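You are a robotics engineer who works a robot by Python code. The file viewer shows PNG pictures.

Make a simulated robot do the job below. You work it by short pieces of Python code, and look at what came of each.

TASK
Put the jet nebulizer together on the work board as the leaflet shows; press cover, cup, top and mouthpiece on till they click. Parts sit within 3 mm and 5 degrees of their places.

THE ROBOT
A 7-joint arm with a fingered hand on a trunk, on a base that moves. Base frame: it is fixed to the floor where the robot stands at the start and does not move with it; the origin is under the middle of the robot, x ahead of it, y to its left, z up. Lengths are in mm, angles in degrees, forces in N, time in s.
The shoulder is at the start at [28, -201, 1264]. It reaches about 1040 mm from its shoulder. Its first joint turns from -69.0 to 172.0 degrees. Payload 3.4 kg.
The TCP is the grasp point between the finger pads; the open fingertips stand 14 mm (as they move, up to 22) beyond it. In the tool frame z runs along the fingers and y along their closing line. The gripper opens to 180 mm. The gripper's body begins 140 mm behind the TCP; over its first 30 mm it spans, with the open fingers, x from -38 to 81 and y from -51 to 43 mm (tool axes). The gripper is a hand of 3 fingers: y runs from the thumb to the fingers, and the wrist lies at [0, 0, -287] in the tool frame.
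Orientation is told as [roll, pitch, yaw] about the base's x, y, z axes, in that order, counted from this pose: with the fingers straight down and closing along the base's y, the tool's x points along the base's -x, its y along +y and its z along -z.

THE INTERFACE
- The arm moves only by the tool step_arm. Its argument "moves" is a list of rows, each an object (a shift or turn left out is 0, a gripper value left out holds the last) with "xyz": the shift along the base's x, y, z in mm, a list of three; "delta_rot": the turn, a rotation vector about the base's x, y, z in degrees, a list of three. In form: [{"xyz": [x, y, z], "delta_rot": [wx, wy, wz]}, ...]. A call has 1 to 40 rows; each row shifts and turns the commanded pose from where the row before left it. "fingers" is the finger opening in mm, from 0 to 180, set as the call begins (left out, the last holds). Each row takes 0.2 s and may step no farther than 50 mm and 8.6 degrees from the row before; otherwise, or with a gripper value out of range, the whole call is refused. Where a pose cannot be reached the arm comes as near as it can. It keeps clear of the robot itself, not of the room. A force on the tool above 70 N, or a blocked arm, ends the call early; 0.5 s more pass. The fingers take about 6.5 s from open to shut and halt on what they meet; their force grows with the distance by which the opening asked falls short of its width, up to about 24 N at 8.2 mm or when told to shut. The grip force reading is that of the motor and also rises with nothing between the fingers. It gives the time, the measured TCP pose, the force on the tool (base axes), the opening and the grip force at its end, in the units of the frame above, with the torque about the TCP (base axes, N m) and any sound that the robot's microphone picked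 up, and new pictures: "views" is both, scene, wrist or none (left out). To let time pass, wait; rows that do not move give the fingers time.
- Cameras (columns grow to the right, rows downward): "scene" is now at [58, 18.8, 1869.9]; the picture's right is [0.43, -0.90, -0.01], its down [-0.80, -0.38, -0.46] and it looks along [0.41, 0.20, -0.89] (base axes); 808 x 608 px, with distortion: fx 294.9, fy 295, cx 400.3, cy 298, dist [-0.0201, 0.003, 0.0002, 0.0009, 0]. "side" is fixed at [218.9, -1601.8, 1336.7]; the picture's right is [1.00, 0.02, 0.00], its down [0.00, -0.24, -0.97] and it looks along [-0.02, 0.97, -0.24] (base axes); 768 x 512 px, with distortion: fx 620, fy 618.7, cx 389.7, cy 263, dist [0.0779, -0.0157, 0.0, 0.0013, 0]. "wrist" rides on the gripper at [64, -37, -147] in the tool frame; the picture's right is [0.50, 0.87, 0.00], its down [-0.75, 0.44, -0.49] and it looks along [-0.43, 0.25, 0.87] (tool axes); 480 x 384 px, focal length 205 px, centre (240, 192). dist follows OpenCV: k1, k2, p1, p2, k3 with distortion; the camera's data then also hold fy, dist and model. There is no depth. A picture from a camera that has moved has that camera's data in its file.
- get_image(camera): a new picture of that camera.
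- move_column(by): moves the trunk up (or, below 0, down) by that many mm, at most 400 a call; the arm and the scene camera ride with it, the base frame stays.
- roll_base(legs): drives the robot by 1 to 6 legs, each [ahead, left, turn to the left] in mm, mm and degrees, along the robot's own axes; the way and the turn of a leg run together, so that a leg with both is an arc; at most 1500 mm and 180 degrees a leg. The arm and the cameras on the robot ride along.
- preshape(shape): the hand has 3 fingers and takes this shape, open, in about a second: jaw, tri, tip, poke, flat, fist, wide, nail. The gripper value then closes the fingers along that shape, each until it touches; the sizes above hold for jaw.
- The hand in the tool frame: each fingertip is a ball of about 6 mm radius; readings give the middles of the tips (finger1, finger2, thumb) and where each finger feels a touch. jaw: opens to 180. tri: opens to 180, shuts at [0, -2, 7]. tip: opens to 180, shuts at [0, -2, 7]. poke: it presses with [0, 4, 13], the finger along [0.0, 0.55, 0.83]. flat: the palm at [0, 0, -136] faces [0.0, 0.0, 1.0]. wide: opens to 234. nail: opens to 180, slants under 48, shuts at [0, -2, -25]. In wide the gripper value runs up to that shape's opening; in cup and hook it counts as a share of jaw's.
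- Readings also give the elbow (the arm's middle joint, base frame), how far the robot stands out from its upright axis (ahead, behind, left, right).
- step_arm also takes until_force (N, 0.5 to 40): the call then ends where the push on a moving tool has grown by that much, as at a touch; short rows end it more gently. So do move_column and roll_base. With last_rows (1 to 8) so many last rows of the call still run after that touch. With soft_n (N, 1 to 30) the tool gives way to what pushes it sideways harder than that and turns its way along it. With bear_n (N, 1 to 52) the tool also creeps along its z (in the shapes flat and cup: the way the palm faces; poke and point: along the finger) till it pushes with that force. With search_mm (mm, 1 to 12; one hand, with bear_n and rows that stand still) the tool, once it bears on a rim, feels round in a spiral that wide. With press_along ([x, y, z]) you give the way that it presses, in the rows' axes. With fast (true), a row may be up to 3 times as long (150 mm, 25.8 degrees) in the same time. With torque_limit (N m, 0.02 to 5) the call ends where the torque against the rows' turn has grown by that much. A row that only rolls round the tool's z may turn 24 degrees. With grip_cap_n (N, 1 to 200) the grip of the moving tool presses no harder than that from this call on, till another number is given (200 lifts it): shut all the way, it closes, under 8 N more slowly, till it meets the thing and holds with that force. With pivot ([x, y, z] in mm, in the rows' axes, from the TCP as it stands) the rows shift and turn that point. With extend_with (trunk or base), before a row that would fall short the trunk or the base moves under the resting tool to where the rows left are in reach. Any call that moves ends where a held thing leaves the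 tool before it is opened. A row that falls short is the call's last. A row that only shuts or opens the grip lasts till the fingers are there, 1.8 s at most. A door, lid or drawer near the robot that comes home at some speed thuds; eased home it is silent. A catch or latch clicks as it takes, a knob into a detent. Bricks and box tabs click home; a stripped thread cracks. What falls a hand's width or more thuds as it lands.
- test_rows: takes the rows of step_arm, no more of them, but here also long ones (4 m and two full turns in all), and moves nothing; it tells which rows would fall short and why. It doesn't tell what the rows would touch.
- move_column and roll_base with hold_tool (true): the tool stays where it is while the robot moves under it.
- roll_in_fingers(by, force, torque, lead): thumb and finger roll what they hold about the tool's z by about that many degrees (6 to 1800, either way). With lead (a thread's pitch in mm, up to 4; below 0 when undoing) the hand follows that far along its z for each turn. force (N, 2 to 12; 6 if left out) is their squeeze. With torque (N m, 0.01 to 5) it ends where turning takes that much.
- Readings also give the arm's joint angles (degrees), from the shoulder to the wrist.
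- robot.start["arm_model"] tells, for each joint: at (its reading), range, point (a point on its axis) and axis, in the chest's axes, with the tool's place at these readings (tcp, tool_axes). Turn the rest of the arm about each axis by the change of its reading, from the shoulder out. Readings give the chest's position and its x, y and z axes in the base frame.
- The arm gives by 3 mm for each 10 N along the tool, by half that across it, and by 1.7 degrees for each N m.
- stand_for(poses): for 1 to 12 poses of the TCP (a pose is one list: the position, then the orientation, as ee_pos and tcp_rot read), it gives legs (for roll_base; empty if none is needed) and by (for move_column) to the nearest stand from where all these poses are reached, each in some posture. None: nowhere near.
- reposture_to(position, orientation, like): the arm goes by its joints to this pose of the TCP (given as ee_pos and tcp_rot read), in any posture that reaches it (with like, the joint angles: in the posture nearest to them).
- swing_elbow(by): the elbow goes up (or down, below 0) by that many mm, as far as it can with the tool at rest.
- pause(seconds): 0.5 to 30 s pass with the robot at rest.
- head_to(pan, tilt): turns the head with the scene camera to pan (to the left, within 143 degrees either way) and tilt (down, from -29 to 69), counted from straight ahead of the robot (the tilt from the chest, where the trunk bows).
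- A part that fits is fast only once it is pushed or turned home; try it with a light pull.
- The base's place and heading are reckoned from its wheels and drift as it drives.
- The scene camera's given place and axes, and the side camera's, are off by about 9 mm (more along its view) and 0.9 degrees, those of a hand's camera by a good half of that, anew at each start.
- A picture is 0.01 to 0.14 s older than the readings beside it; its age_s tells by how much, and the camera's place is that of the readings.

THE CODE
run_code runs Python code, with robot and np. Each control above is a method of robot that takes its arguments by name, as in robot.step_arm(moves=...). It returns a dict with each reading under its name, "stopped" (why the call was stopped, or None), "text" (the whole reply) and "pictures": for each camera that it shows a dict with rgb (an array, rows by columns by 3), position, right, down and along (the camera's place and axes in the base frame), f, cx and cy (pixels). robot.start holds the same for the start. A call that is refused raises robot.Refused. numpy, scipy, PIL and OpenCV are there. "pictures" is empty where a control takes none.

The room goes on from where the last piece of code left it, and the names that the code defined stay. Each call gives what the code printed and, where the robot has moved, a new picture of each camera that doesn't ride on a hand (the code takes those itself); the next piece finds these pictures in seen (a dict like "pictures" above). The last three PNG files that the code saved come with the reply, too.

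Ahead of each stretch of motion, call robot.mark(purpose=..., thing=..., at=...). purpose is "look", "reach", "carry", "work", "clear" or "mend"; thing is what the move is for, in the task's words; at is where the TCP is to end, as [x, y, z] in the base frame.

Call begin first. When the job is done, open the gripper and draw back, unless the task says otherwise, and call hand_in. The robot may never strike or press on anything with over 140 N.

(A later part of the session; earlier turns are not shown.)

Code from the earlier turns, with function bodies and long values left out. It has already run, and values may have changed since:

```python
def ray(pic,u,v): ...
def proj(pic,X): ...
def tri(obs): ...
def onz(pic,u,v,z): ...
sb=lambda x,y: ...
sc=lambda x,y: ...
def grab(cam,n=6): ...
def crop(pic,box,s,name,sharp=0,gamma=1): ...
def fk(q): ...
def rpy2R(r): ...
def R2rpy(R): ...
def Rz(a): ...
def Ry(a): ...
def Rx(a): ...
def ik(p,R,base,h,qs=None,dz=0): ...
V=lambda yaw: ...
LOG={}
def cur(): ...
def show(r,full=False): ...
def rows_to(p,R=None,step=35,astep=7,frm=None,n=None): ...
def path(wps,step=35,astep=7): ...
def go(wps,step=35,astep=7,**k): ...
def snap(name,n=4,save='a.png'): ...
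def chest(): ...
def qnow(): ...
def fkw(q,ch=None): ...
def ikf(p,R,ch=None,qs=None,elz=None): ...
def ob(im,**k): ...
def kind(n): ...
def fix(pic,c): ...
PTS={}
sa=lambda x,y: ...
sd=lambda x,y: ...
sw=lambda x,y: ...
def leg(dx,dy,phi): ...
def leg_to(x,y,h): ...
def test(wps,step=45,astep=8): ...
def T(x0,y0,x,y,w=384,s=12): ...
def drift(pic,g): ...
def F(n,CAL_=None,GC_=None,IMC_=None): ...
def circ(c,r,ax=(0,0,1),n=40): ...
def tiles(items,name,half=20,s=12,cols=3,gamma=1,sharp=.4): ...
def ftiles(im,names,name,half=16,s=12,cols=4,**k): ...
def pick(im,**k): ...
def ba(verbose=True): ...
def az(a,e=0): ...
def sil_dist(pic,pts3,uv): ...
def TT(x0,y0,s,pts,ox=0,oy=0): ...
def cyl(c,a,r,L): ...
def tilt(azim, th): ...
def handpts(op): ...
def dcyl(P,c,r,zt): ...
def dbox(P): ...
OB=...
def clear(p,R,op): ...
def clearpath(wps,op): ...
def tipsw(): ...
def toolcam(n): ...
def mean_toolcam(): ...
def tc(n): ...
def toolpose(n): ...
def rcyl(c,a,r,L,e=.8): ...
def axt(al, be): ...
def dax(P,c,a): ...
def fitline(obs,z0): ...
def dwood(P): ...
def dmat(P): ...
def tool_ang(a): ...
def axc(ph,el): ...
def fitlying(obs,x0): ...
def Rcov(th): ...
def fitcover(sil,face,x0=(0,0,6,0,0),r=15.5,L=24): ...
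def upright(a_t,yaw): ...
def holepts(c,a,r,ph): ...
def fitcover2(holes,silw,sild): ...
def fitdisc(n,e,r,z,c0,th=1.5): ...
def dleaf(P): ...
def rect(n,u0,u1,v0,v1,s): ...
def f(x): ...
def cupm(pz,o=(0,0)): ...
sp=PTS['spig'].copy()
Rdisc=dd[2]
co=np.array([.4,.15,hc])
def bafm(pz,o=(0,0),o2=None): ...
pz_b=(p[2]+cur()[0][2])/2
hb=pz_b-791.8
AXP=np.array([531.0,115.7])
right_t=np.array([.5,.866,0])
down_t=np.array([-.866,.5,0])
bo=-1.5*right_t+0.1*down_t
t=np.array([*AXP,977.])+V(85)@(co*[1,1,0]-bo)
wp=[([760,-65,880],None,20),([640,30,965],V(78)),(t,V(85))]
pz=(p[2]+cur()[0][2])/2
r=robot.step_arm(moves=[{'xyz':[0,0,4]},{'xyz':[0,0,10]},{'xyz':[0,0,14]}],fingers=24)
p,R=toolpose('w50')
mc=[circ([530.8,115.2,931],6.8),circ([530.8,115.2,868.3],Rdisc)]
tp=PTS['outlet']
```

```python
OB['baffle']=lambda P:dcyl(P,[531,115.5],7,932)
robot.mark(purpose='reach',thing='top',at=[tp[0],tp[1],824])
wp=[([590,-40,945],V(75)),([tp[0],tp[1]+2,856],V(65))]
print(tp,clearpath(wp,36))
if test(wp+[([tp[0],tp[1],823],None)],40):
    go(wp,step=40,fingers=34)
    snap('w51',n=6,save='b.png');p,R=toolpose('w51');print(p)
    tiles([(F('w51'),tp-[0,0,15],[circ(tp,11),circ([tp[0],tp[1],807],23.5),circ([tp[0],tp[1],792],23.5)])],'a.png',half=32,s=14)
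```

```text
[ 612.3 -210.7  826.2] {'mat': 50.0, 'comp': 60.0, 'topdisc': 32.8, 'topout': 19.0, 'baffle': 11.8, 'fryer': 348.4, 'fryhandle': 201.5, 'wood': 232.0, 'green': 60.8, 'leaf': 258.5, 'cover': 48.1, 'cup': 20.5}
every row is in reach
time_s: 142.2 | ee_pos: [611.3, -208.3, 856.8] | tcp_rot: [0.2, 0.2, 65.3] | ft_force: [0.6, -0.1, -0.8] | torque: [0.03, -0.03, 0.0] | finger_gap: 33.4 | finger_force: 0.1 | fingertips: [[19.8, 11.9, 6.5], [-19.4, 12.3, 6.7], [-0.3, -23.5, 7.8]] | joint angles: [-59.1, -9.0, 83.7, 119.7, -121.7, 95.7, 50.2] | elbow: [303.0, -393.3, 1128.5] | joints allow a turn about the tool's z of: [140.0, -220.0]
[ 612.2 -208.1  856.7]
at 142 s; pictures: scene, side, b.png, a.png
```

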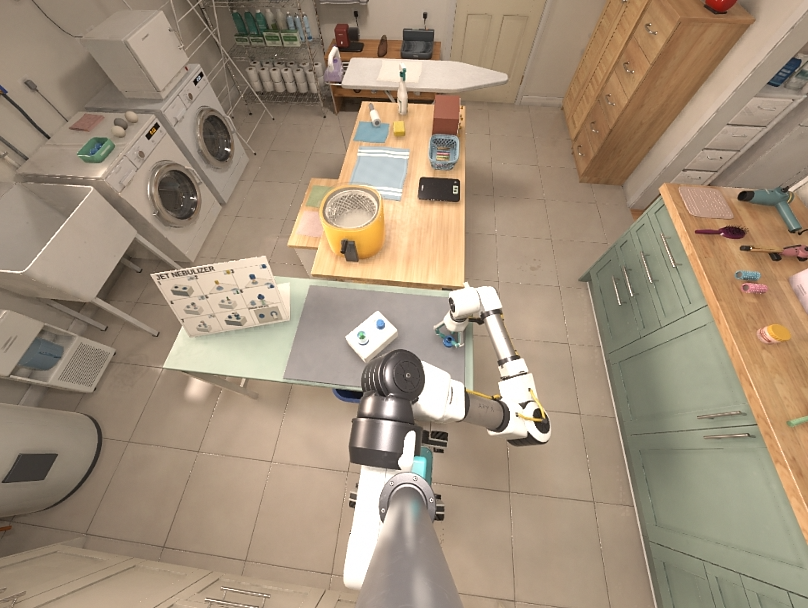

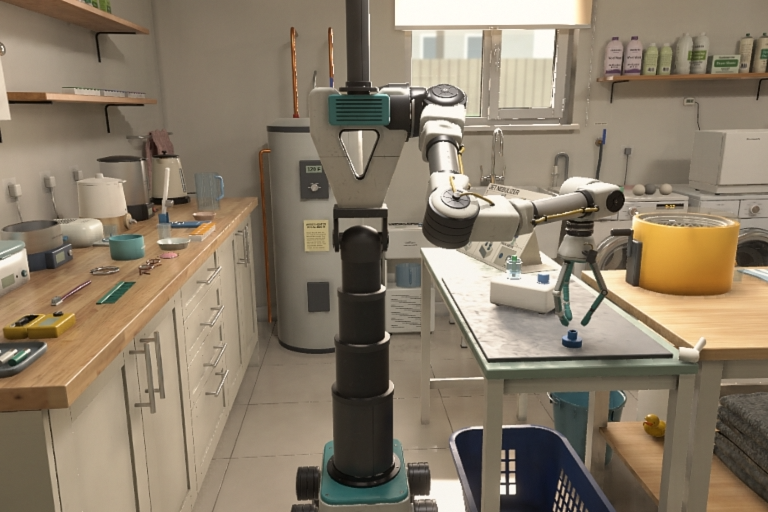

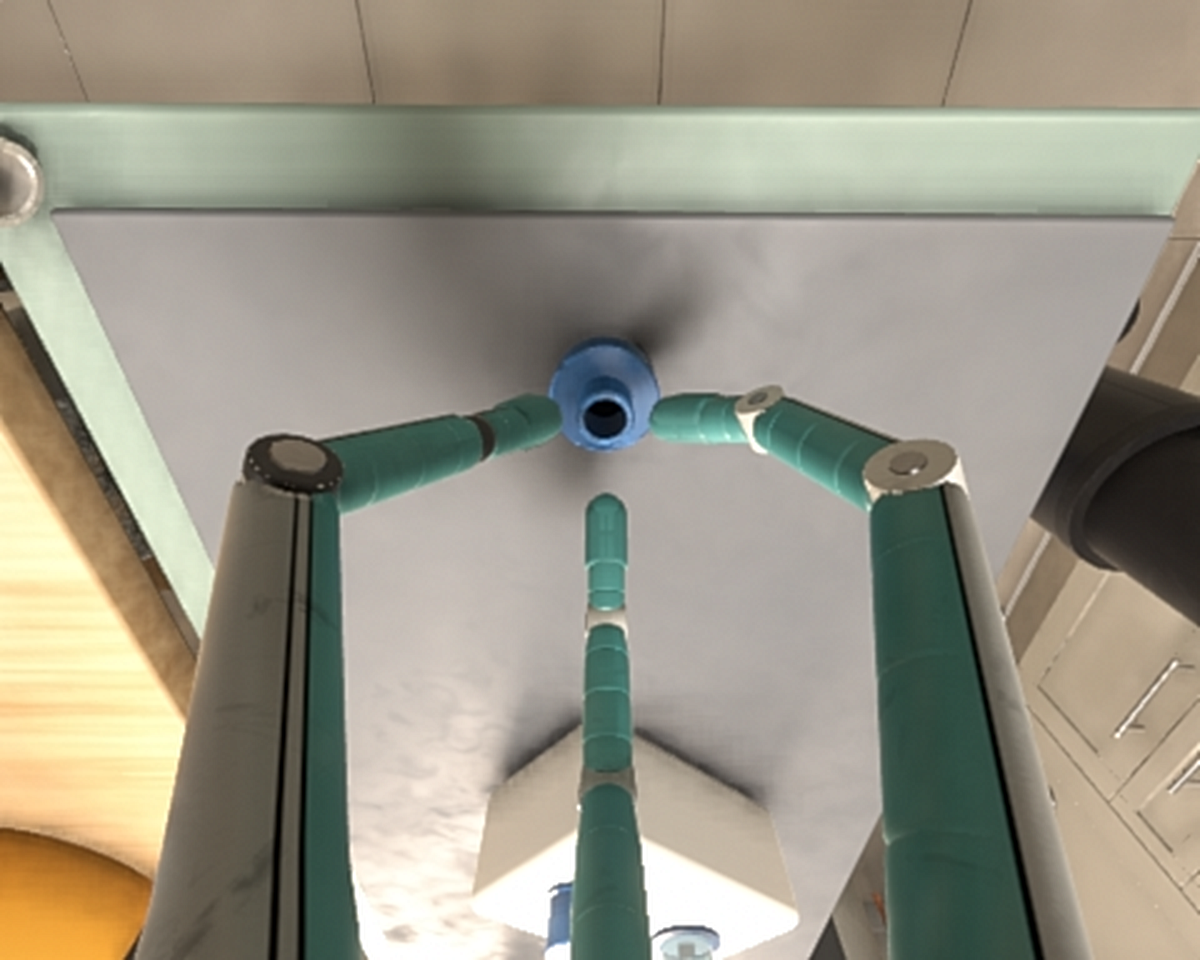

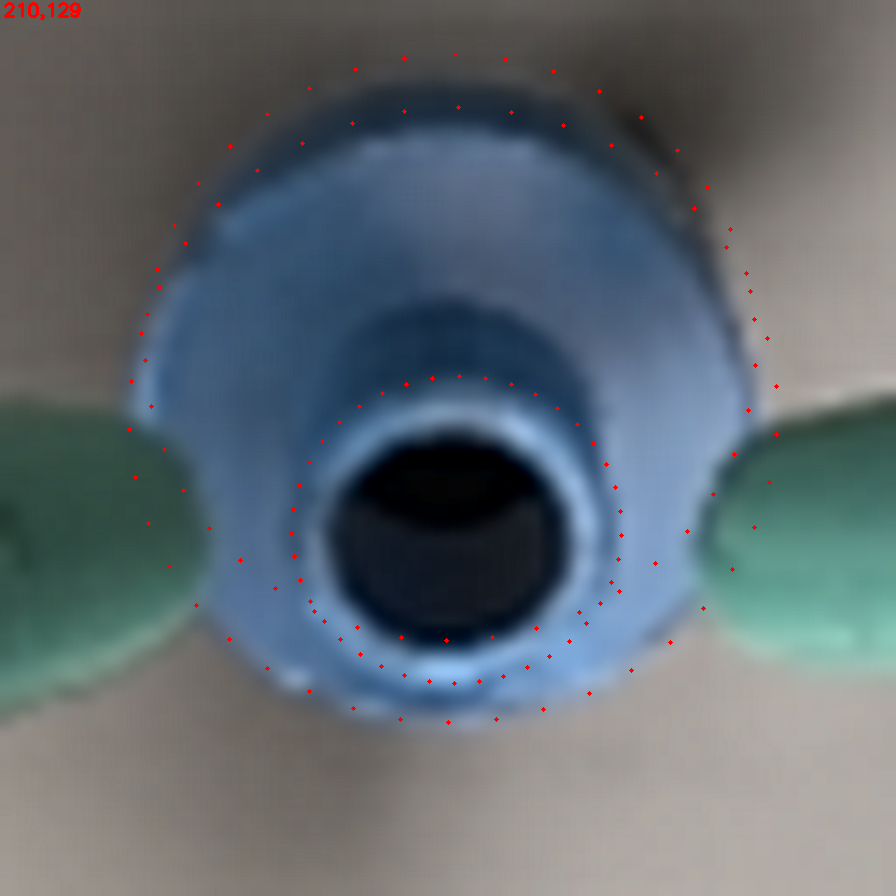

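```python
r=robot.step_arm(moves=[{'xyz':[.6,-1.9,-11]},{'xyz':[0,0,-12]},{'xyz':[0,0,-7]},{'xyz':[0,0,-2.5]}],fingers=30);show(r)
snap('w52',n=6,save=None);p,R=toolpose('w52');print(p);pz=(p[2]+cur()[0][2])/2
def topm(pz,o=(0,0)): return [circ([o[0],o[1],pz-826],8.2),circ([o[0],o[1],pz-807],23),circ([o[0],o[1],pz-792],23)]
r=robot.step_arm(moves=[{}],fingers=17.5,grip_cap_n=12);show(r)
snap('w53',n=6,save=None);p,R=toolpose('w53');print(p);pz_t=(p[2]+cur()[0][2])/2
tiles([(tc('w52'),[243,173],topm(pz)),(tc('w53'),[243,173],topm(pz_t))],'a.png',half=34,s=11)
```

```text
time_s: 143.5 | ee_pos: [612.4, -210.1, 824.4] | tcp_rot: [0.2, 0.2, 65.3] | ft_force: [0.5, -0.4, -0.7] | torque: [0.02, 0.03, 0.01] | finger_gap: 30.8 | finger_force: 0.1 | fingertips: [[18.0, 9.7, 7.2], [-19.3, 11.1, 6.9], [-0.1, -20.6, 6.4]] | joint angles: [-57.5, -9.6, 81.0, 116.7, -124.7, 92.3, 48.3] | elbow: [300.1, -388.5, 1119.6] | joints allow a turn about the tool's z of: [150.0, -220.0]
[ 612.8 -210.2  823.7]
time_s: 145.0 | ee_pos: [612.3, -210.2, 824.4] | tcp_rot: [0.2, 0.2, 65.3] | ft_force: [0.3, -0.4, 0.7] | mean force: [0.07, -0.1, -0.12] | torque: [-0.02, 0.02, 0.0] | finger_gap: 20.3 | finger_force: 8.2 | fingertips: [[12.8, 7.7, 6.6], [-13.8, 8.0, 6.0], [0.6, -12.7, 6.1]] | touch: [[9.5, 7.2, 7.8], [-10.8, 5.9, 5.2], [0.1, -9.0, 5.5]] | joint angles: [-57.5, -9.6, 81.0, 116.8, -124.7, 92.3, 48.3] | elbow: [300.1, -388.5, 1119.6] | joints allow a turn about the tool's z of: [150.0, -220.0]
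[ 612.8 -210.4  823.6]
at 145 s; pictures: scene, side, a.png
```

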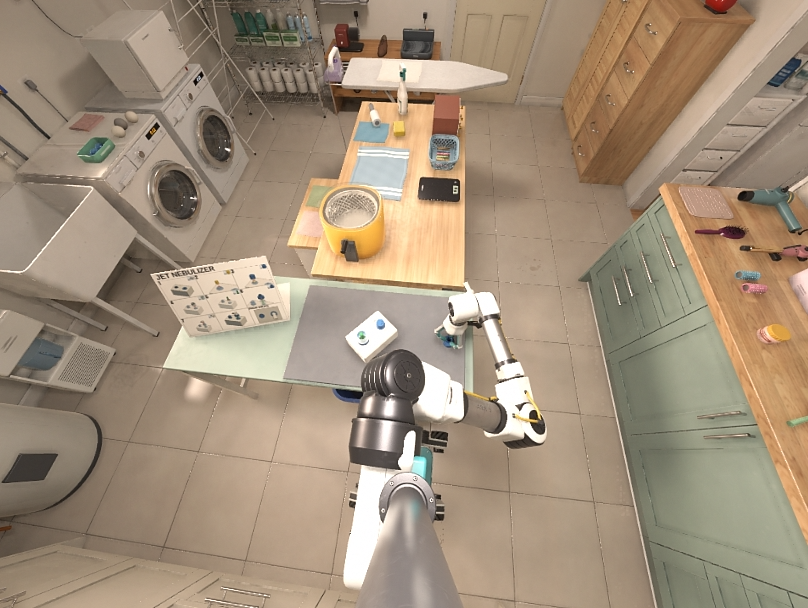

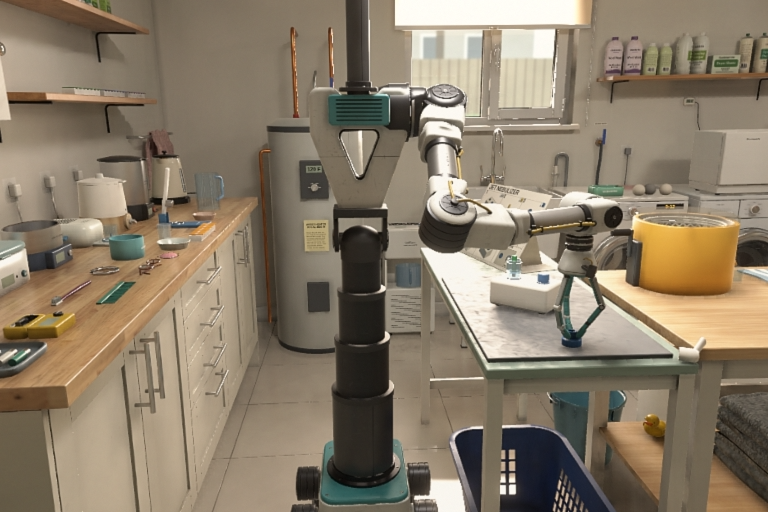

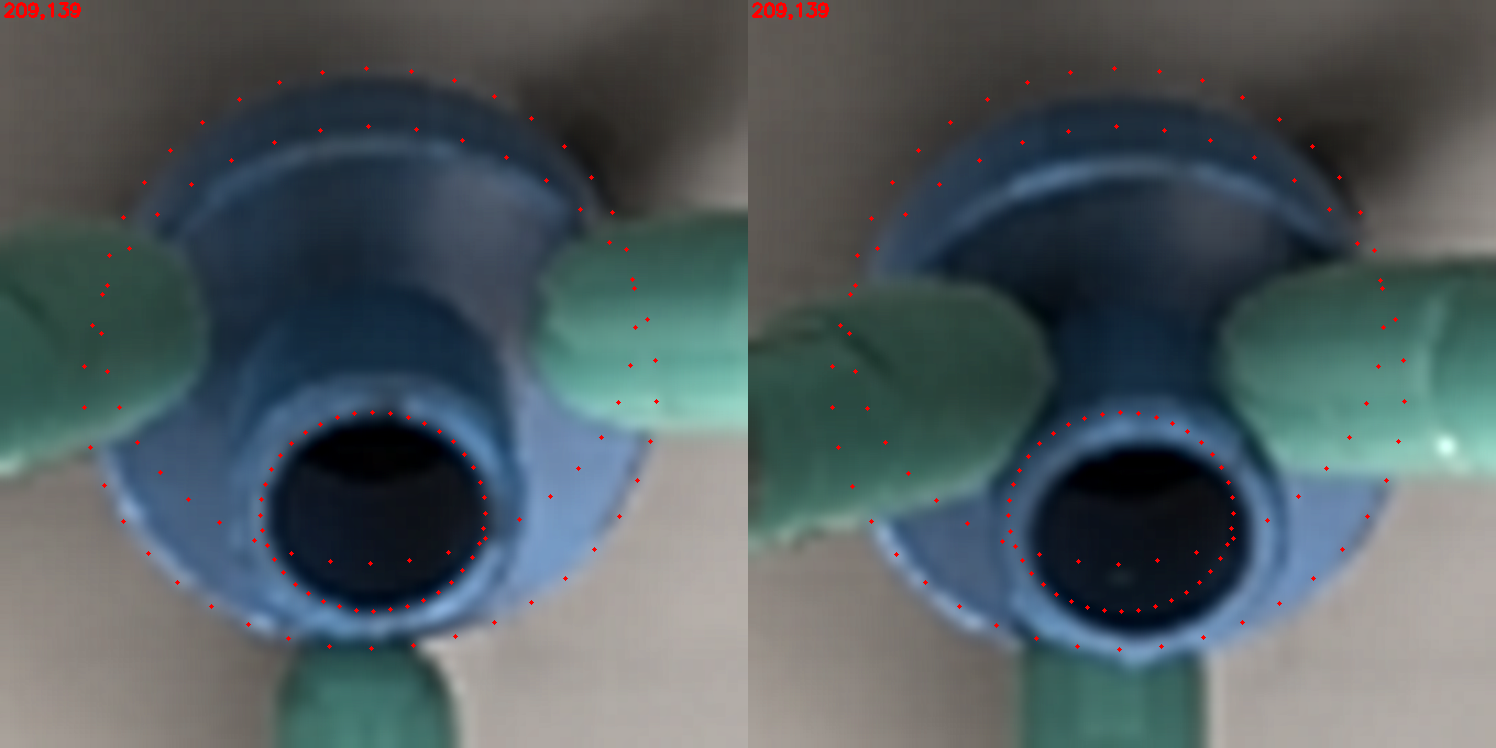

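```python
ht=pz_t-791.8
robot.mark(purpose='carry',thing='top',at=[531,116,914+ht])
r=robot.step_arm(moves=[{'xyz':[0,0,3]},{'xyz':[0,0,5]}]);show(r)
snap('w54',n=10,save=None)
tiles([(tc('w54'),[243,173])],'a.png',half=34,s=15,gamma=.65,sharp=.2)
```

```text
time_s: 146.1 | ee_pos: [611.2, -210.0, 832.7] | tcp_rot: [0.1, 0.1, 65.3] | ft_force: [0.1, -0.2, -0.2] | torque: [0.02, 0.01, 0.03] | finger_gap: 19.8 | finger_force: 7.8 | fingertips: [[12.8, 7.7, 6.6], [-13.8, 8.0, 6.0], [0.6, -12.7, 6.1]] | touch: [[9.1, 5.5, 6.8], [-10.3, 5.8, 5.8], [0.1, -8.5, 6.2]] | joint angles: [-58.0, -9.5, 81.5, 117.7, -124.0, 93.0, 48.9] | elbow: [297.7, -391.0, 1123.0] | joints allow a turn about the tool's z of: [140.0, -220.0]
at 146 s; pictures: scene, side, a.png
```

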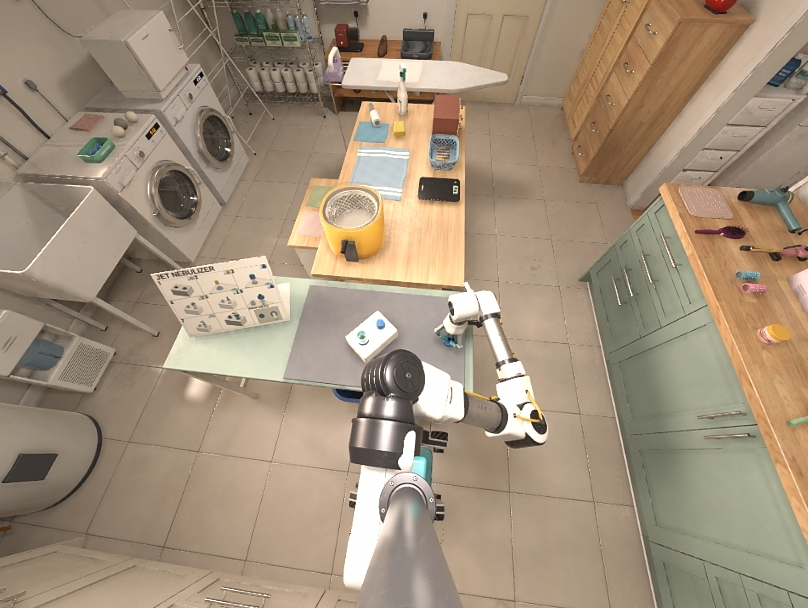

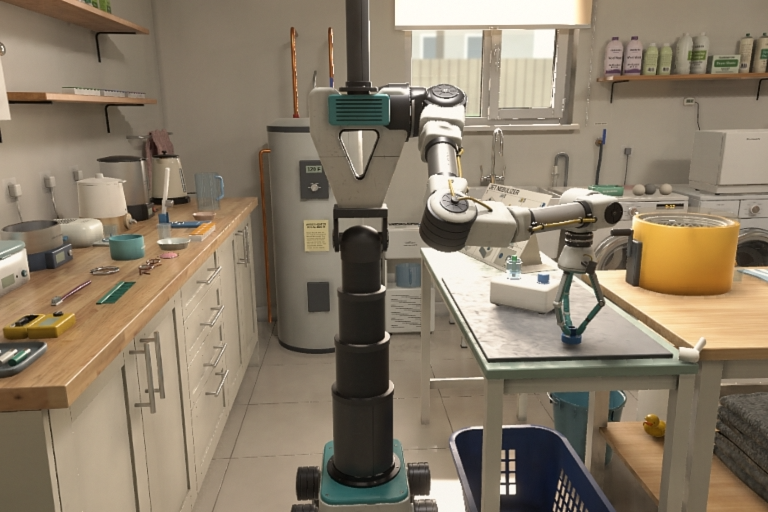

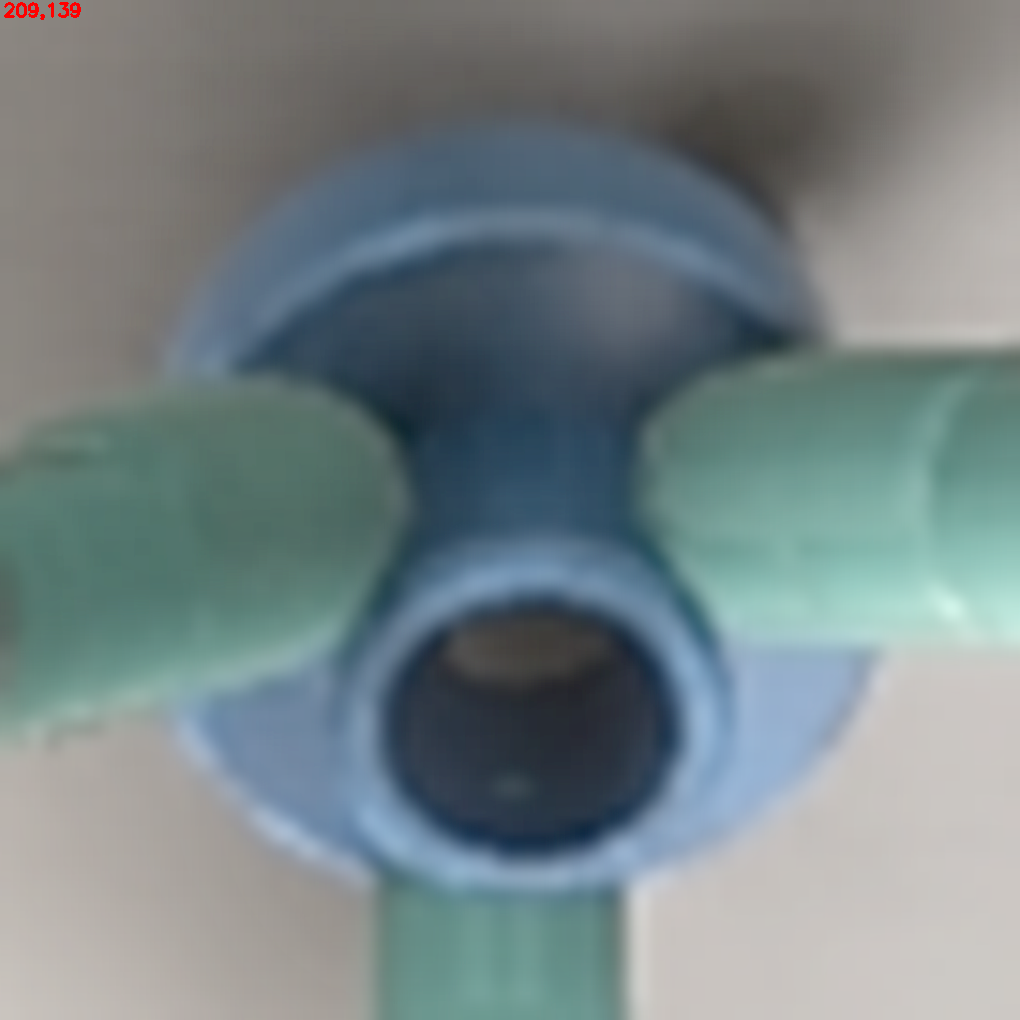

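```python
to=.55*right_t+1.35*down_t;at=(.65*right_t+.35*down_t)/34+[0,0,-1];at/=np.linalg.norm(at)
Rt=upright(at,85);AXW=np.array([530.5,115.2])
t=np.array([*AXW,939.5])-Rt@(to+[0,0,ht])
wp=[([608,-190,870],None,20),([575,-30,965],V(75)),(t,Rt)]
if test(wp+[(t-[0,0,30],None)],35):
    go(wp,step=35)
    snap('w55',n=8,save=None);LOG['D55']=grab('side',6)
    p,R=toolpose('w55');print(p);pz=(p[2]+cur()[0][2])/2;b=p+R@(to+[0,0,ht]);print(b)
    tiles([(F('w55'),[243,160],[circ([b[0],b[1],868.3],Rdisc),circ(b,22.7,R@at),circ(b+34*R@at,8.2,R@at)]),(F('D55'),sp+[0,0,40],[circ(b,22.7,R@at)])],'a.png',half=42,s=9)
```

```text
every row is in reach
time_s: 149.7 | ee_pos: [531.8, 115.3, 971.3] | tcp_rot: [1.3, -0.2, 84.8] | ft_force: [-1.6, 0.8, -0.2] | torque: [0.0, 0.02, 0.02] | finger_gap: 19.7 | finger_force: 6.7 | fingertips: [[12.8, 7.7, 6.6], [-13.8, 8.0, 6.0], [-0.4, -14.0, 7.4]] | touch: [[9.1, 5.7, 7.6], [-10.1, 5.3, 5.9], [-0.5, -8.8, 7.2]] | joint angles: [-52.2, 47.4, 61.1, 133.6, -107.0, 106.3, 104.7] | elbow: [624.3, -220.1, 1168.6] | joints allow a turn about the tool's z of: [70.0, -280.0]
[533.  115.2 973.1]
[531.2 116.3 941. ]
at 150 s; pictures: scene, side, a.png
```

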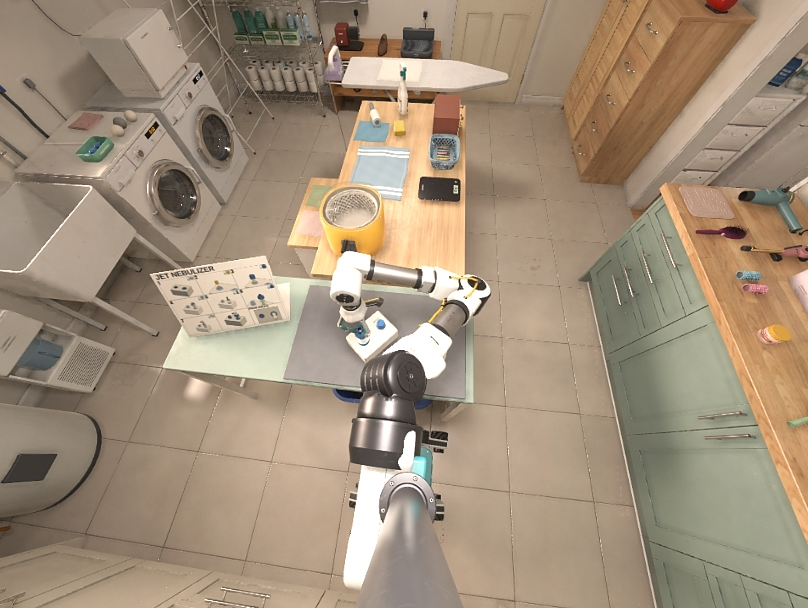

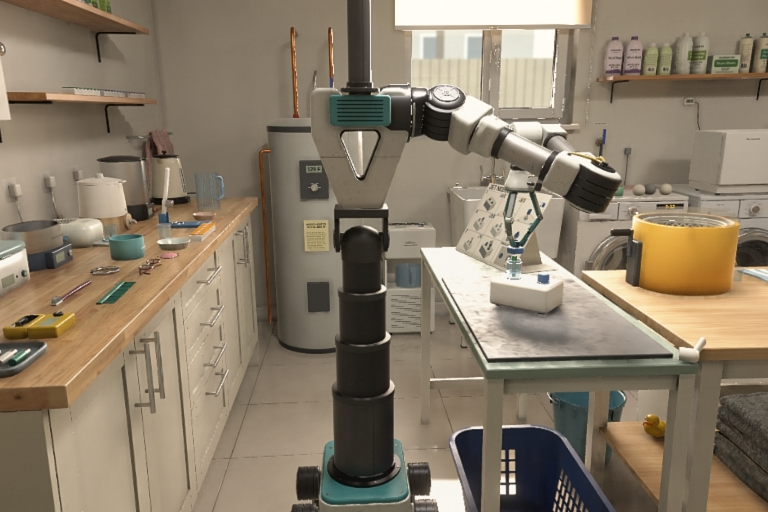

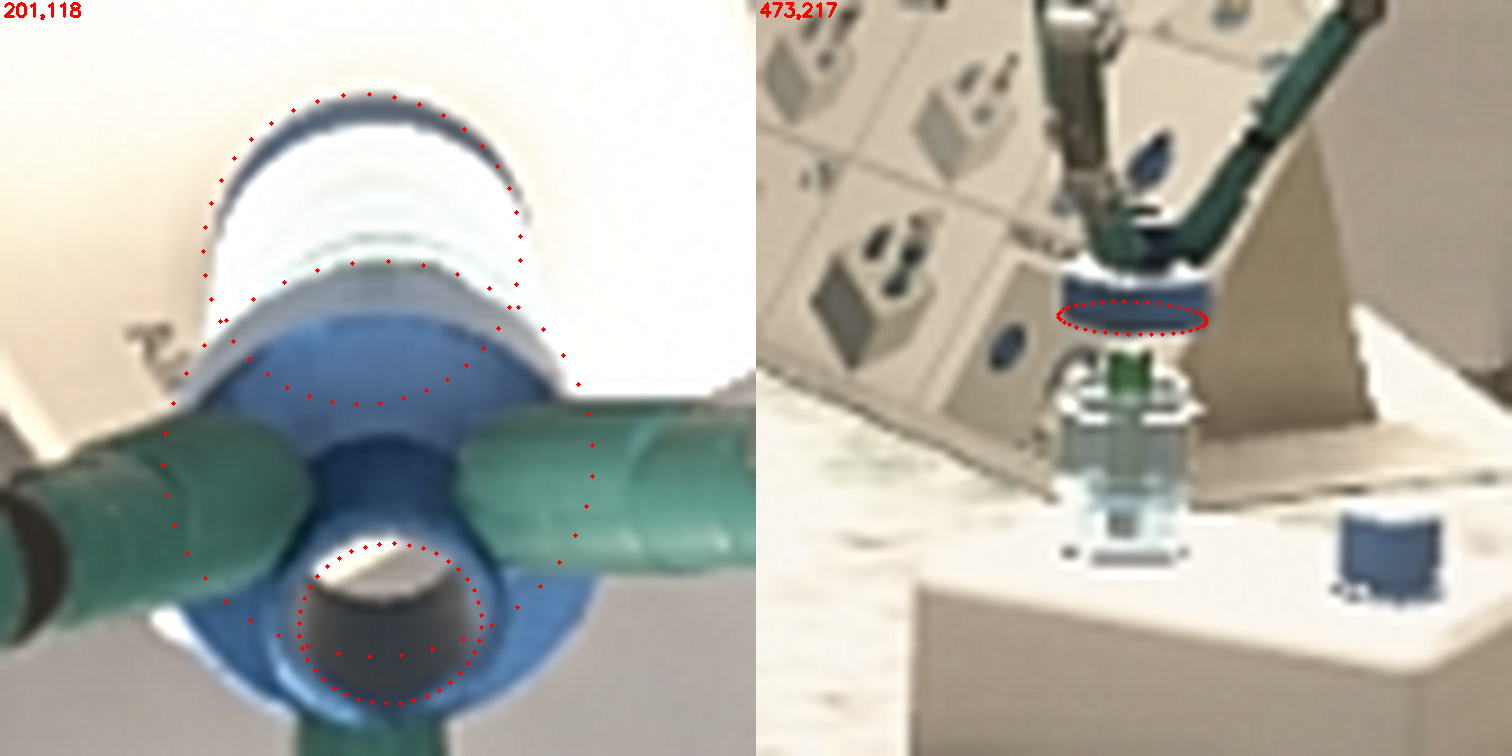

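```python
robot.mark(purpose='work',thing='top',at=[531,114.5,946.5])
r=robot.step_arm(moves=[{'xyz':[-1.2,-1.1,-5]},{'xyz':[0,0,-4]},{'xyz':[0,0,-3]}]+[{'xyz':[0,0,-1.5]}]*13,until_force=6);show(r)
snap('w56',n=8,save=None);LOG['D56']=grab('side',6)
p,R=toolpose('w56');print(p);b=p+R@(to+[0,0,ht]);print(b)
tiles([(F('w56'),[243,165],[circ([b[0],b[1],868.3],Rdisc),circ(b,22.7,R@at),circ(b+34*R@at,8.2,R@at)]),(F('D56'),sp+[0,0,40],[circ(b,22.7,R@at)])],'a.png',half=38,s=10)
```

```text
time_s: 153.8 | ee_pos: [532.3, 114.8, 942.5] | tcp_rot: [1.3, -0.4, 85.1] | ft_force: [0.1, -0.1, 2.6] | torque: [0.02, 0.01, -0.01] | finger_gap: 19.7 | finger_force: 8.4 | fingertips: [[13.0, 8.2, 6.4], [-13.8, 8.0, 6.0], [0.4, -12.2, 6.9]] | touch: [[9.3, 7.7, 6.0], [-10.1, 6.7, 6.2], [0.7, -9.7, 6.1]] | joint angles: [-52.7, 45.4, 57.2, 132.7, -110.8, 102.8, 102.7] | elbow: [615.2, -228.7, 1161.4] | joints allow a turn about the tool's z of: [70.0, -270.0] | heard: snap | stopped in row 16: the force on the tool changed by as much as was asked; the commanded pose now lies on the row's line, as far along as the tool got
[530.9 112.9 944. ]
[529.2 114.1 911.8]
at 154 s; pictures: scene, side, a.png
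```

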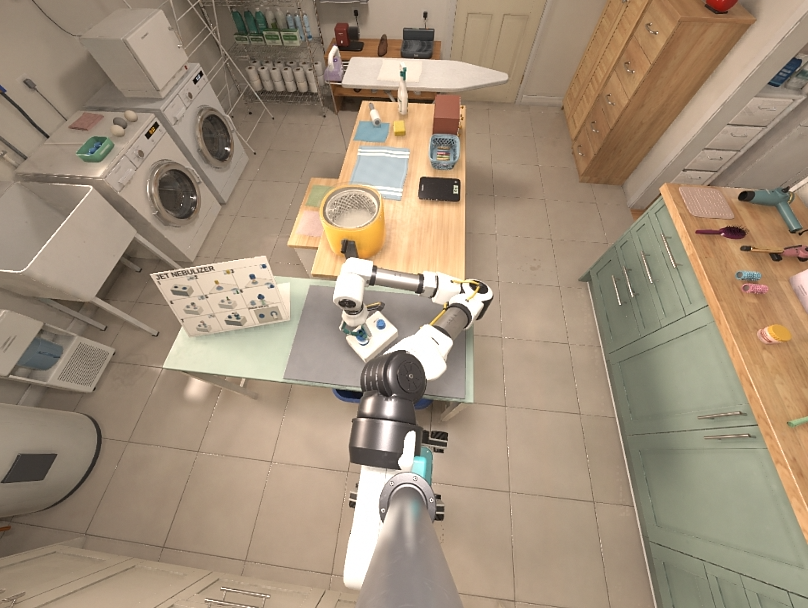

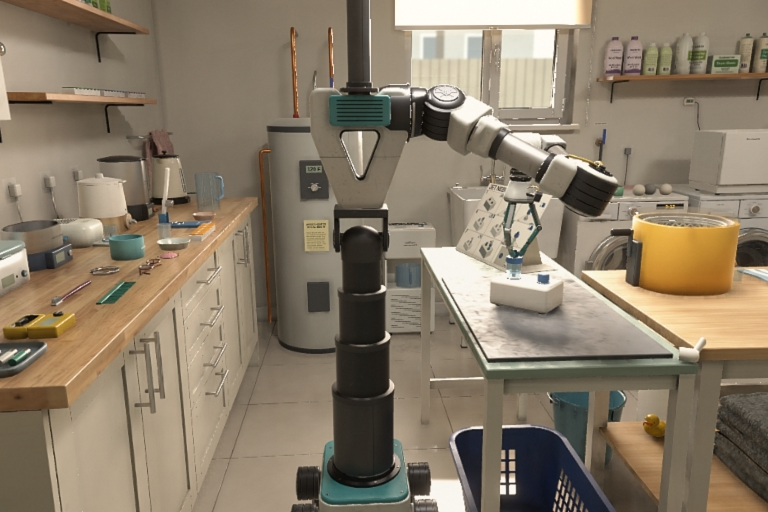

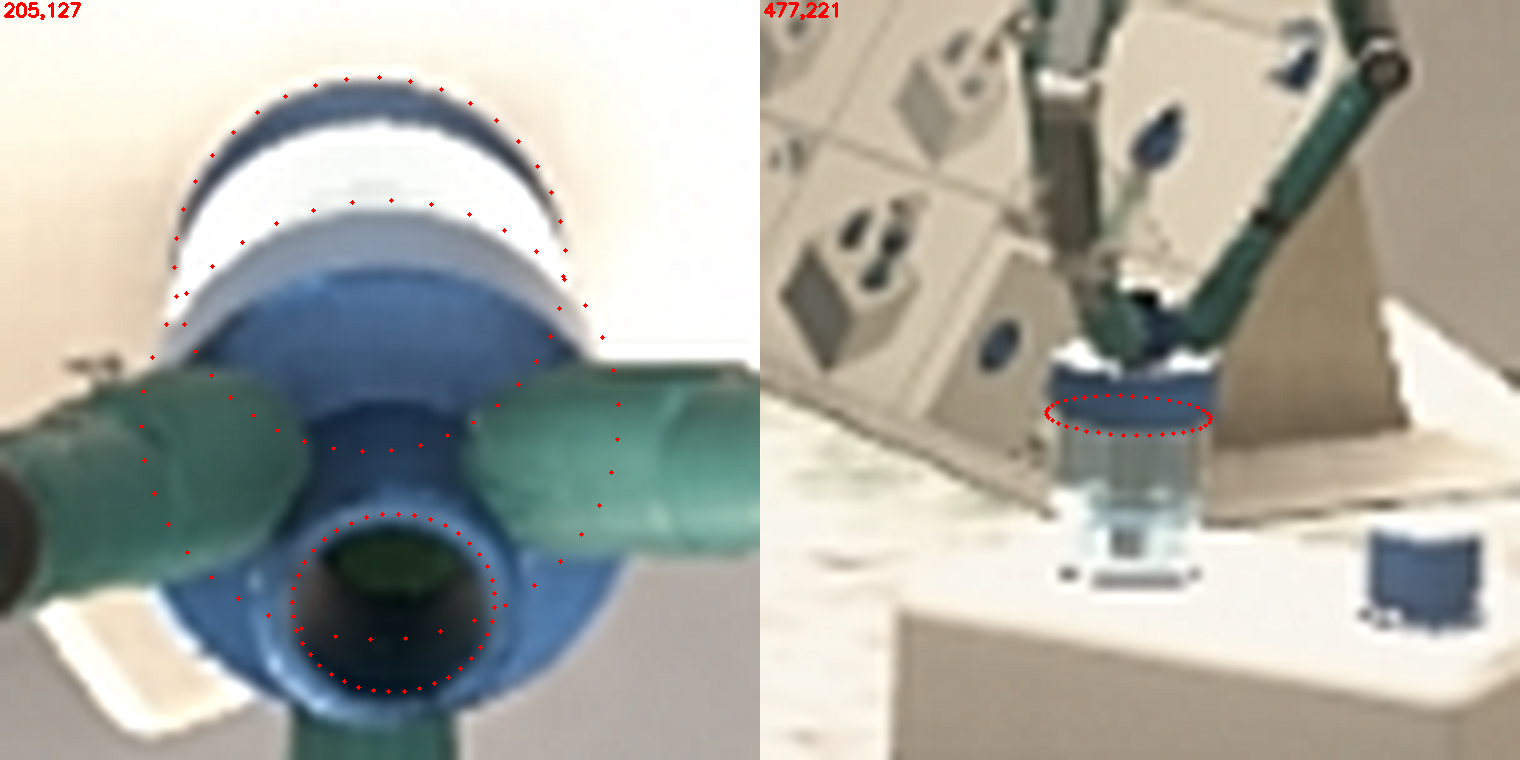

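```python
r=robot.step_arm(moves=[{'xyz':[0,0,1]}]*6,until_force=5);show(r)
if r['stopped'] and 'heard' not in r['text']:
    robot.mark(purpose='clear',thing='top',at=[532,115,978])
    r=robot.step_arm(moves=[{},{},{'xyz':[0,0,5]},{'xyz':[0,0,14]},{'xyz':[0,0,16]}],fingers=46);show(r)
    snap('w57',n=8,save=None);LOG['D57']=grab('side',10);LOG['S57']=grab('scene',10)
    tiles([(F('w57'),[530.5,115,925]),(F('D57'),sp+[0,0,30])],'a.png',half=32,s=11)
mpc=np.array([855,-262,808.])
tiles([(F('w5'),[72,34]),(F('w26'),[40,345])],'b.png',half=55,s=7,gamma=1.8,sharp=.2)
tiles([(F(n),mpc) for n in('w2','w4','D57','S57','S0','w0')],'c.png',half=28,s=9,gamma=1.8,sharp=.2)
```

```text
time_s: 155.5 | ee_pos: [532.8, 113.5, 943.6] | tcp_rot: [1.3, -0.3, 85.0] | ft_force: [-0.7, 0.3, -1.5] | torque: [-0.01, -0.01, -0.02] | finger_gap: 18.1 | finger_force: 7.8 | fingertips: [[12.9, 8.5, 6.9], [-14.8, 9.1, 6.7], [0.4, -12.2, 6.9]] | touch: [[8.8, 7.1, 5.6], [-9.8, 6.3, 7.6], [-0.6, -8.7, 7.1]] | joint angles: [-52.6, 45.4, 57.4, 132.9, -110.7, 103.1, 102.8] | elbow: [615.2, -228.7, 1161.4] | joints allow a turn about the tool's z of: [70.0, -270.0] | stopped in row 6: the force on the tool changed by as much as was asked; the commanded pose now lies on the row's line, as far along as the tool got
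time_s: 158.7 | ee_pos: [532.0, 112.1, 978.5] | tcp_rot: [1.1, 0.1, 85.0] | ft_force: [-0.1, 1.1, 0.5] | torque: [-0.01, -0.01, 0.0] | finger_gap: 46.3 | finger_force: 0.1 | fingertips: [[25.4, 14.1, 7.4], [-25.3, 14.2, 6.8], [-0.1, -30.7, 6.5]] | joint angles: [-51.6, 47.5, 62.1, 134.0, -106.1, 107.9, 104.9] | elbow: [622.9, -218.1, 1168.1] | joints allow a turn about the tool's z of: [70.0, -280.0]
at 159 s; pictures: scene, side, a.png, b.png, c.png
```

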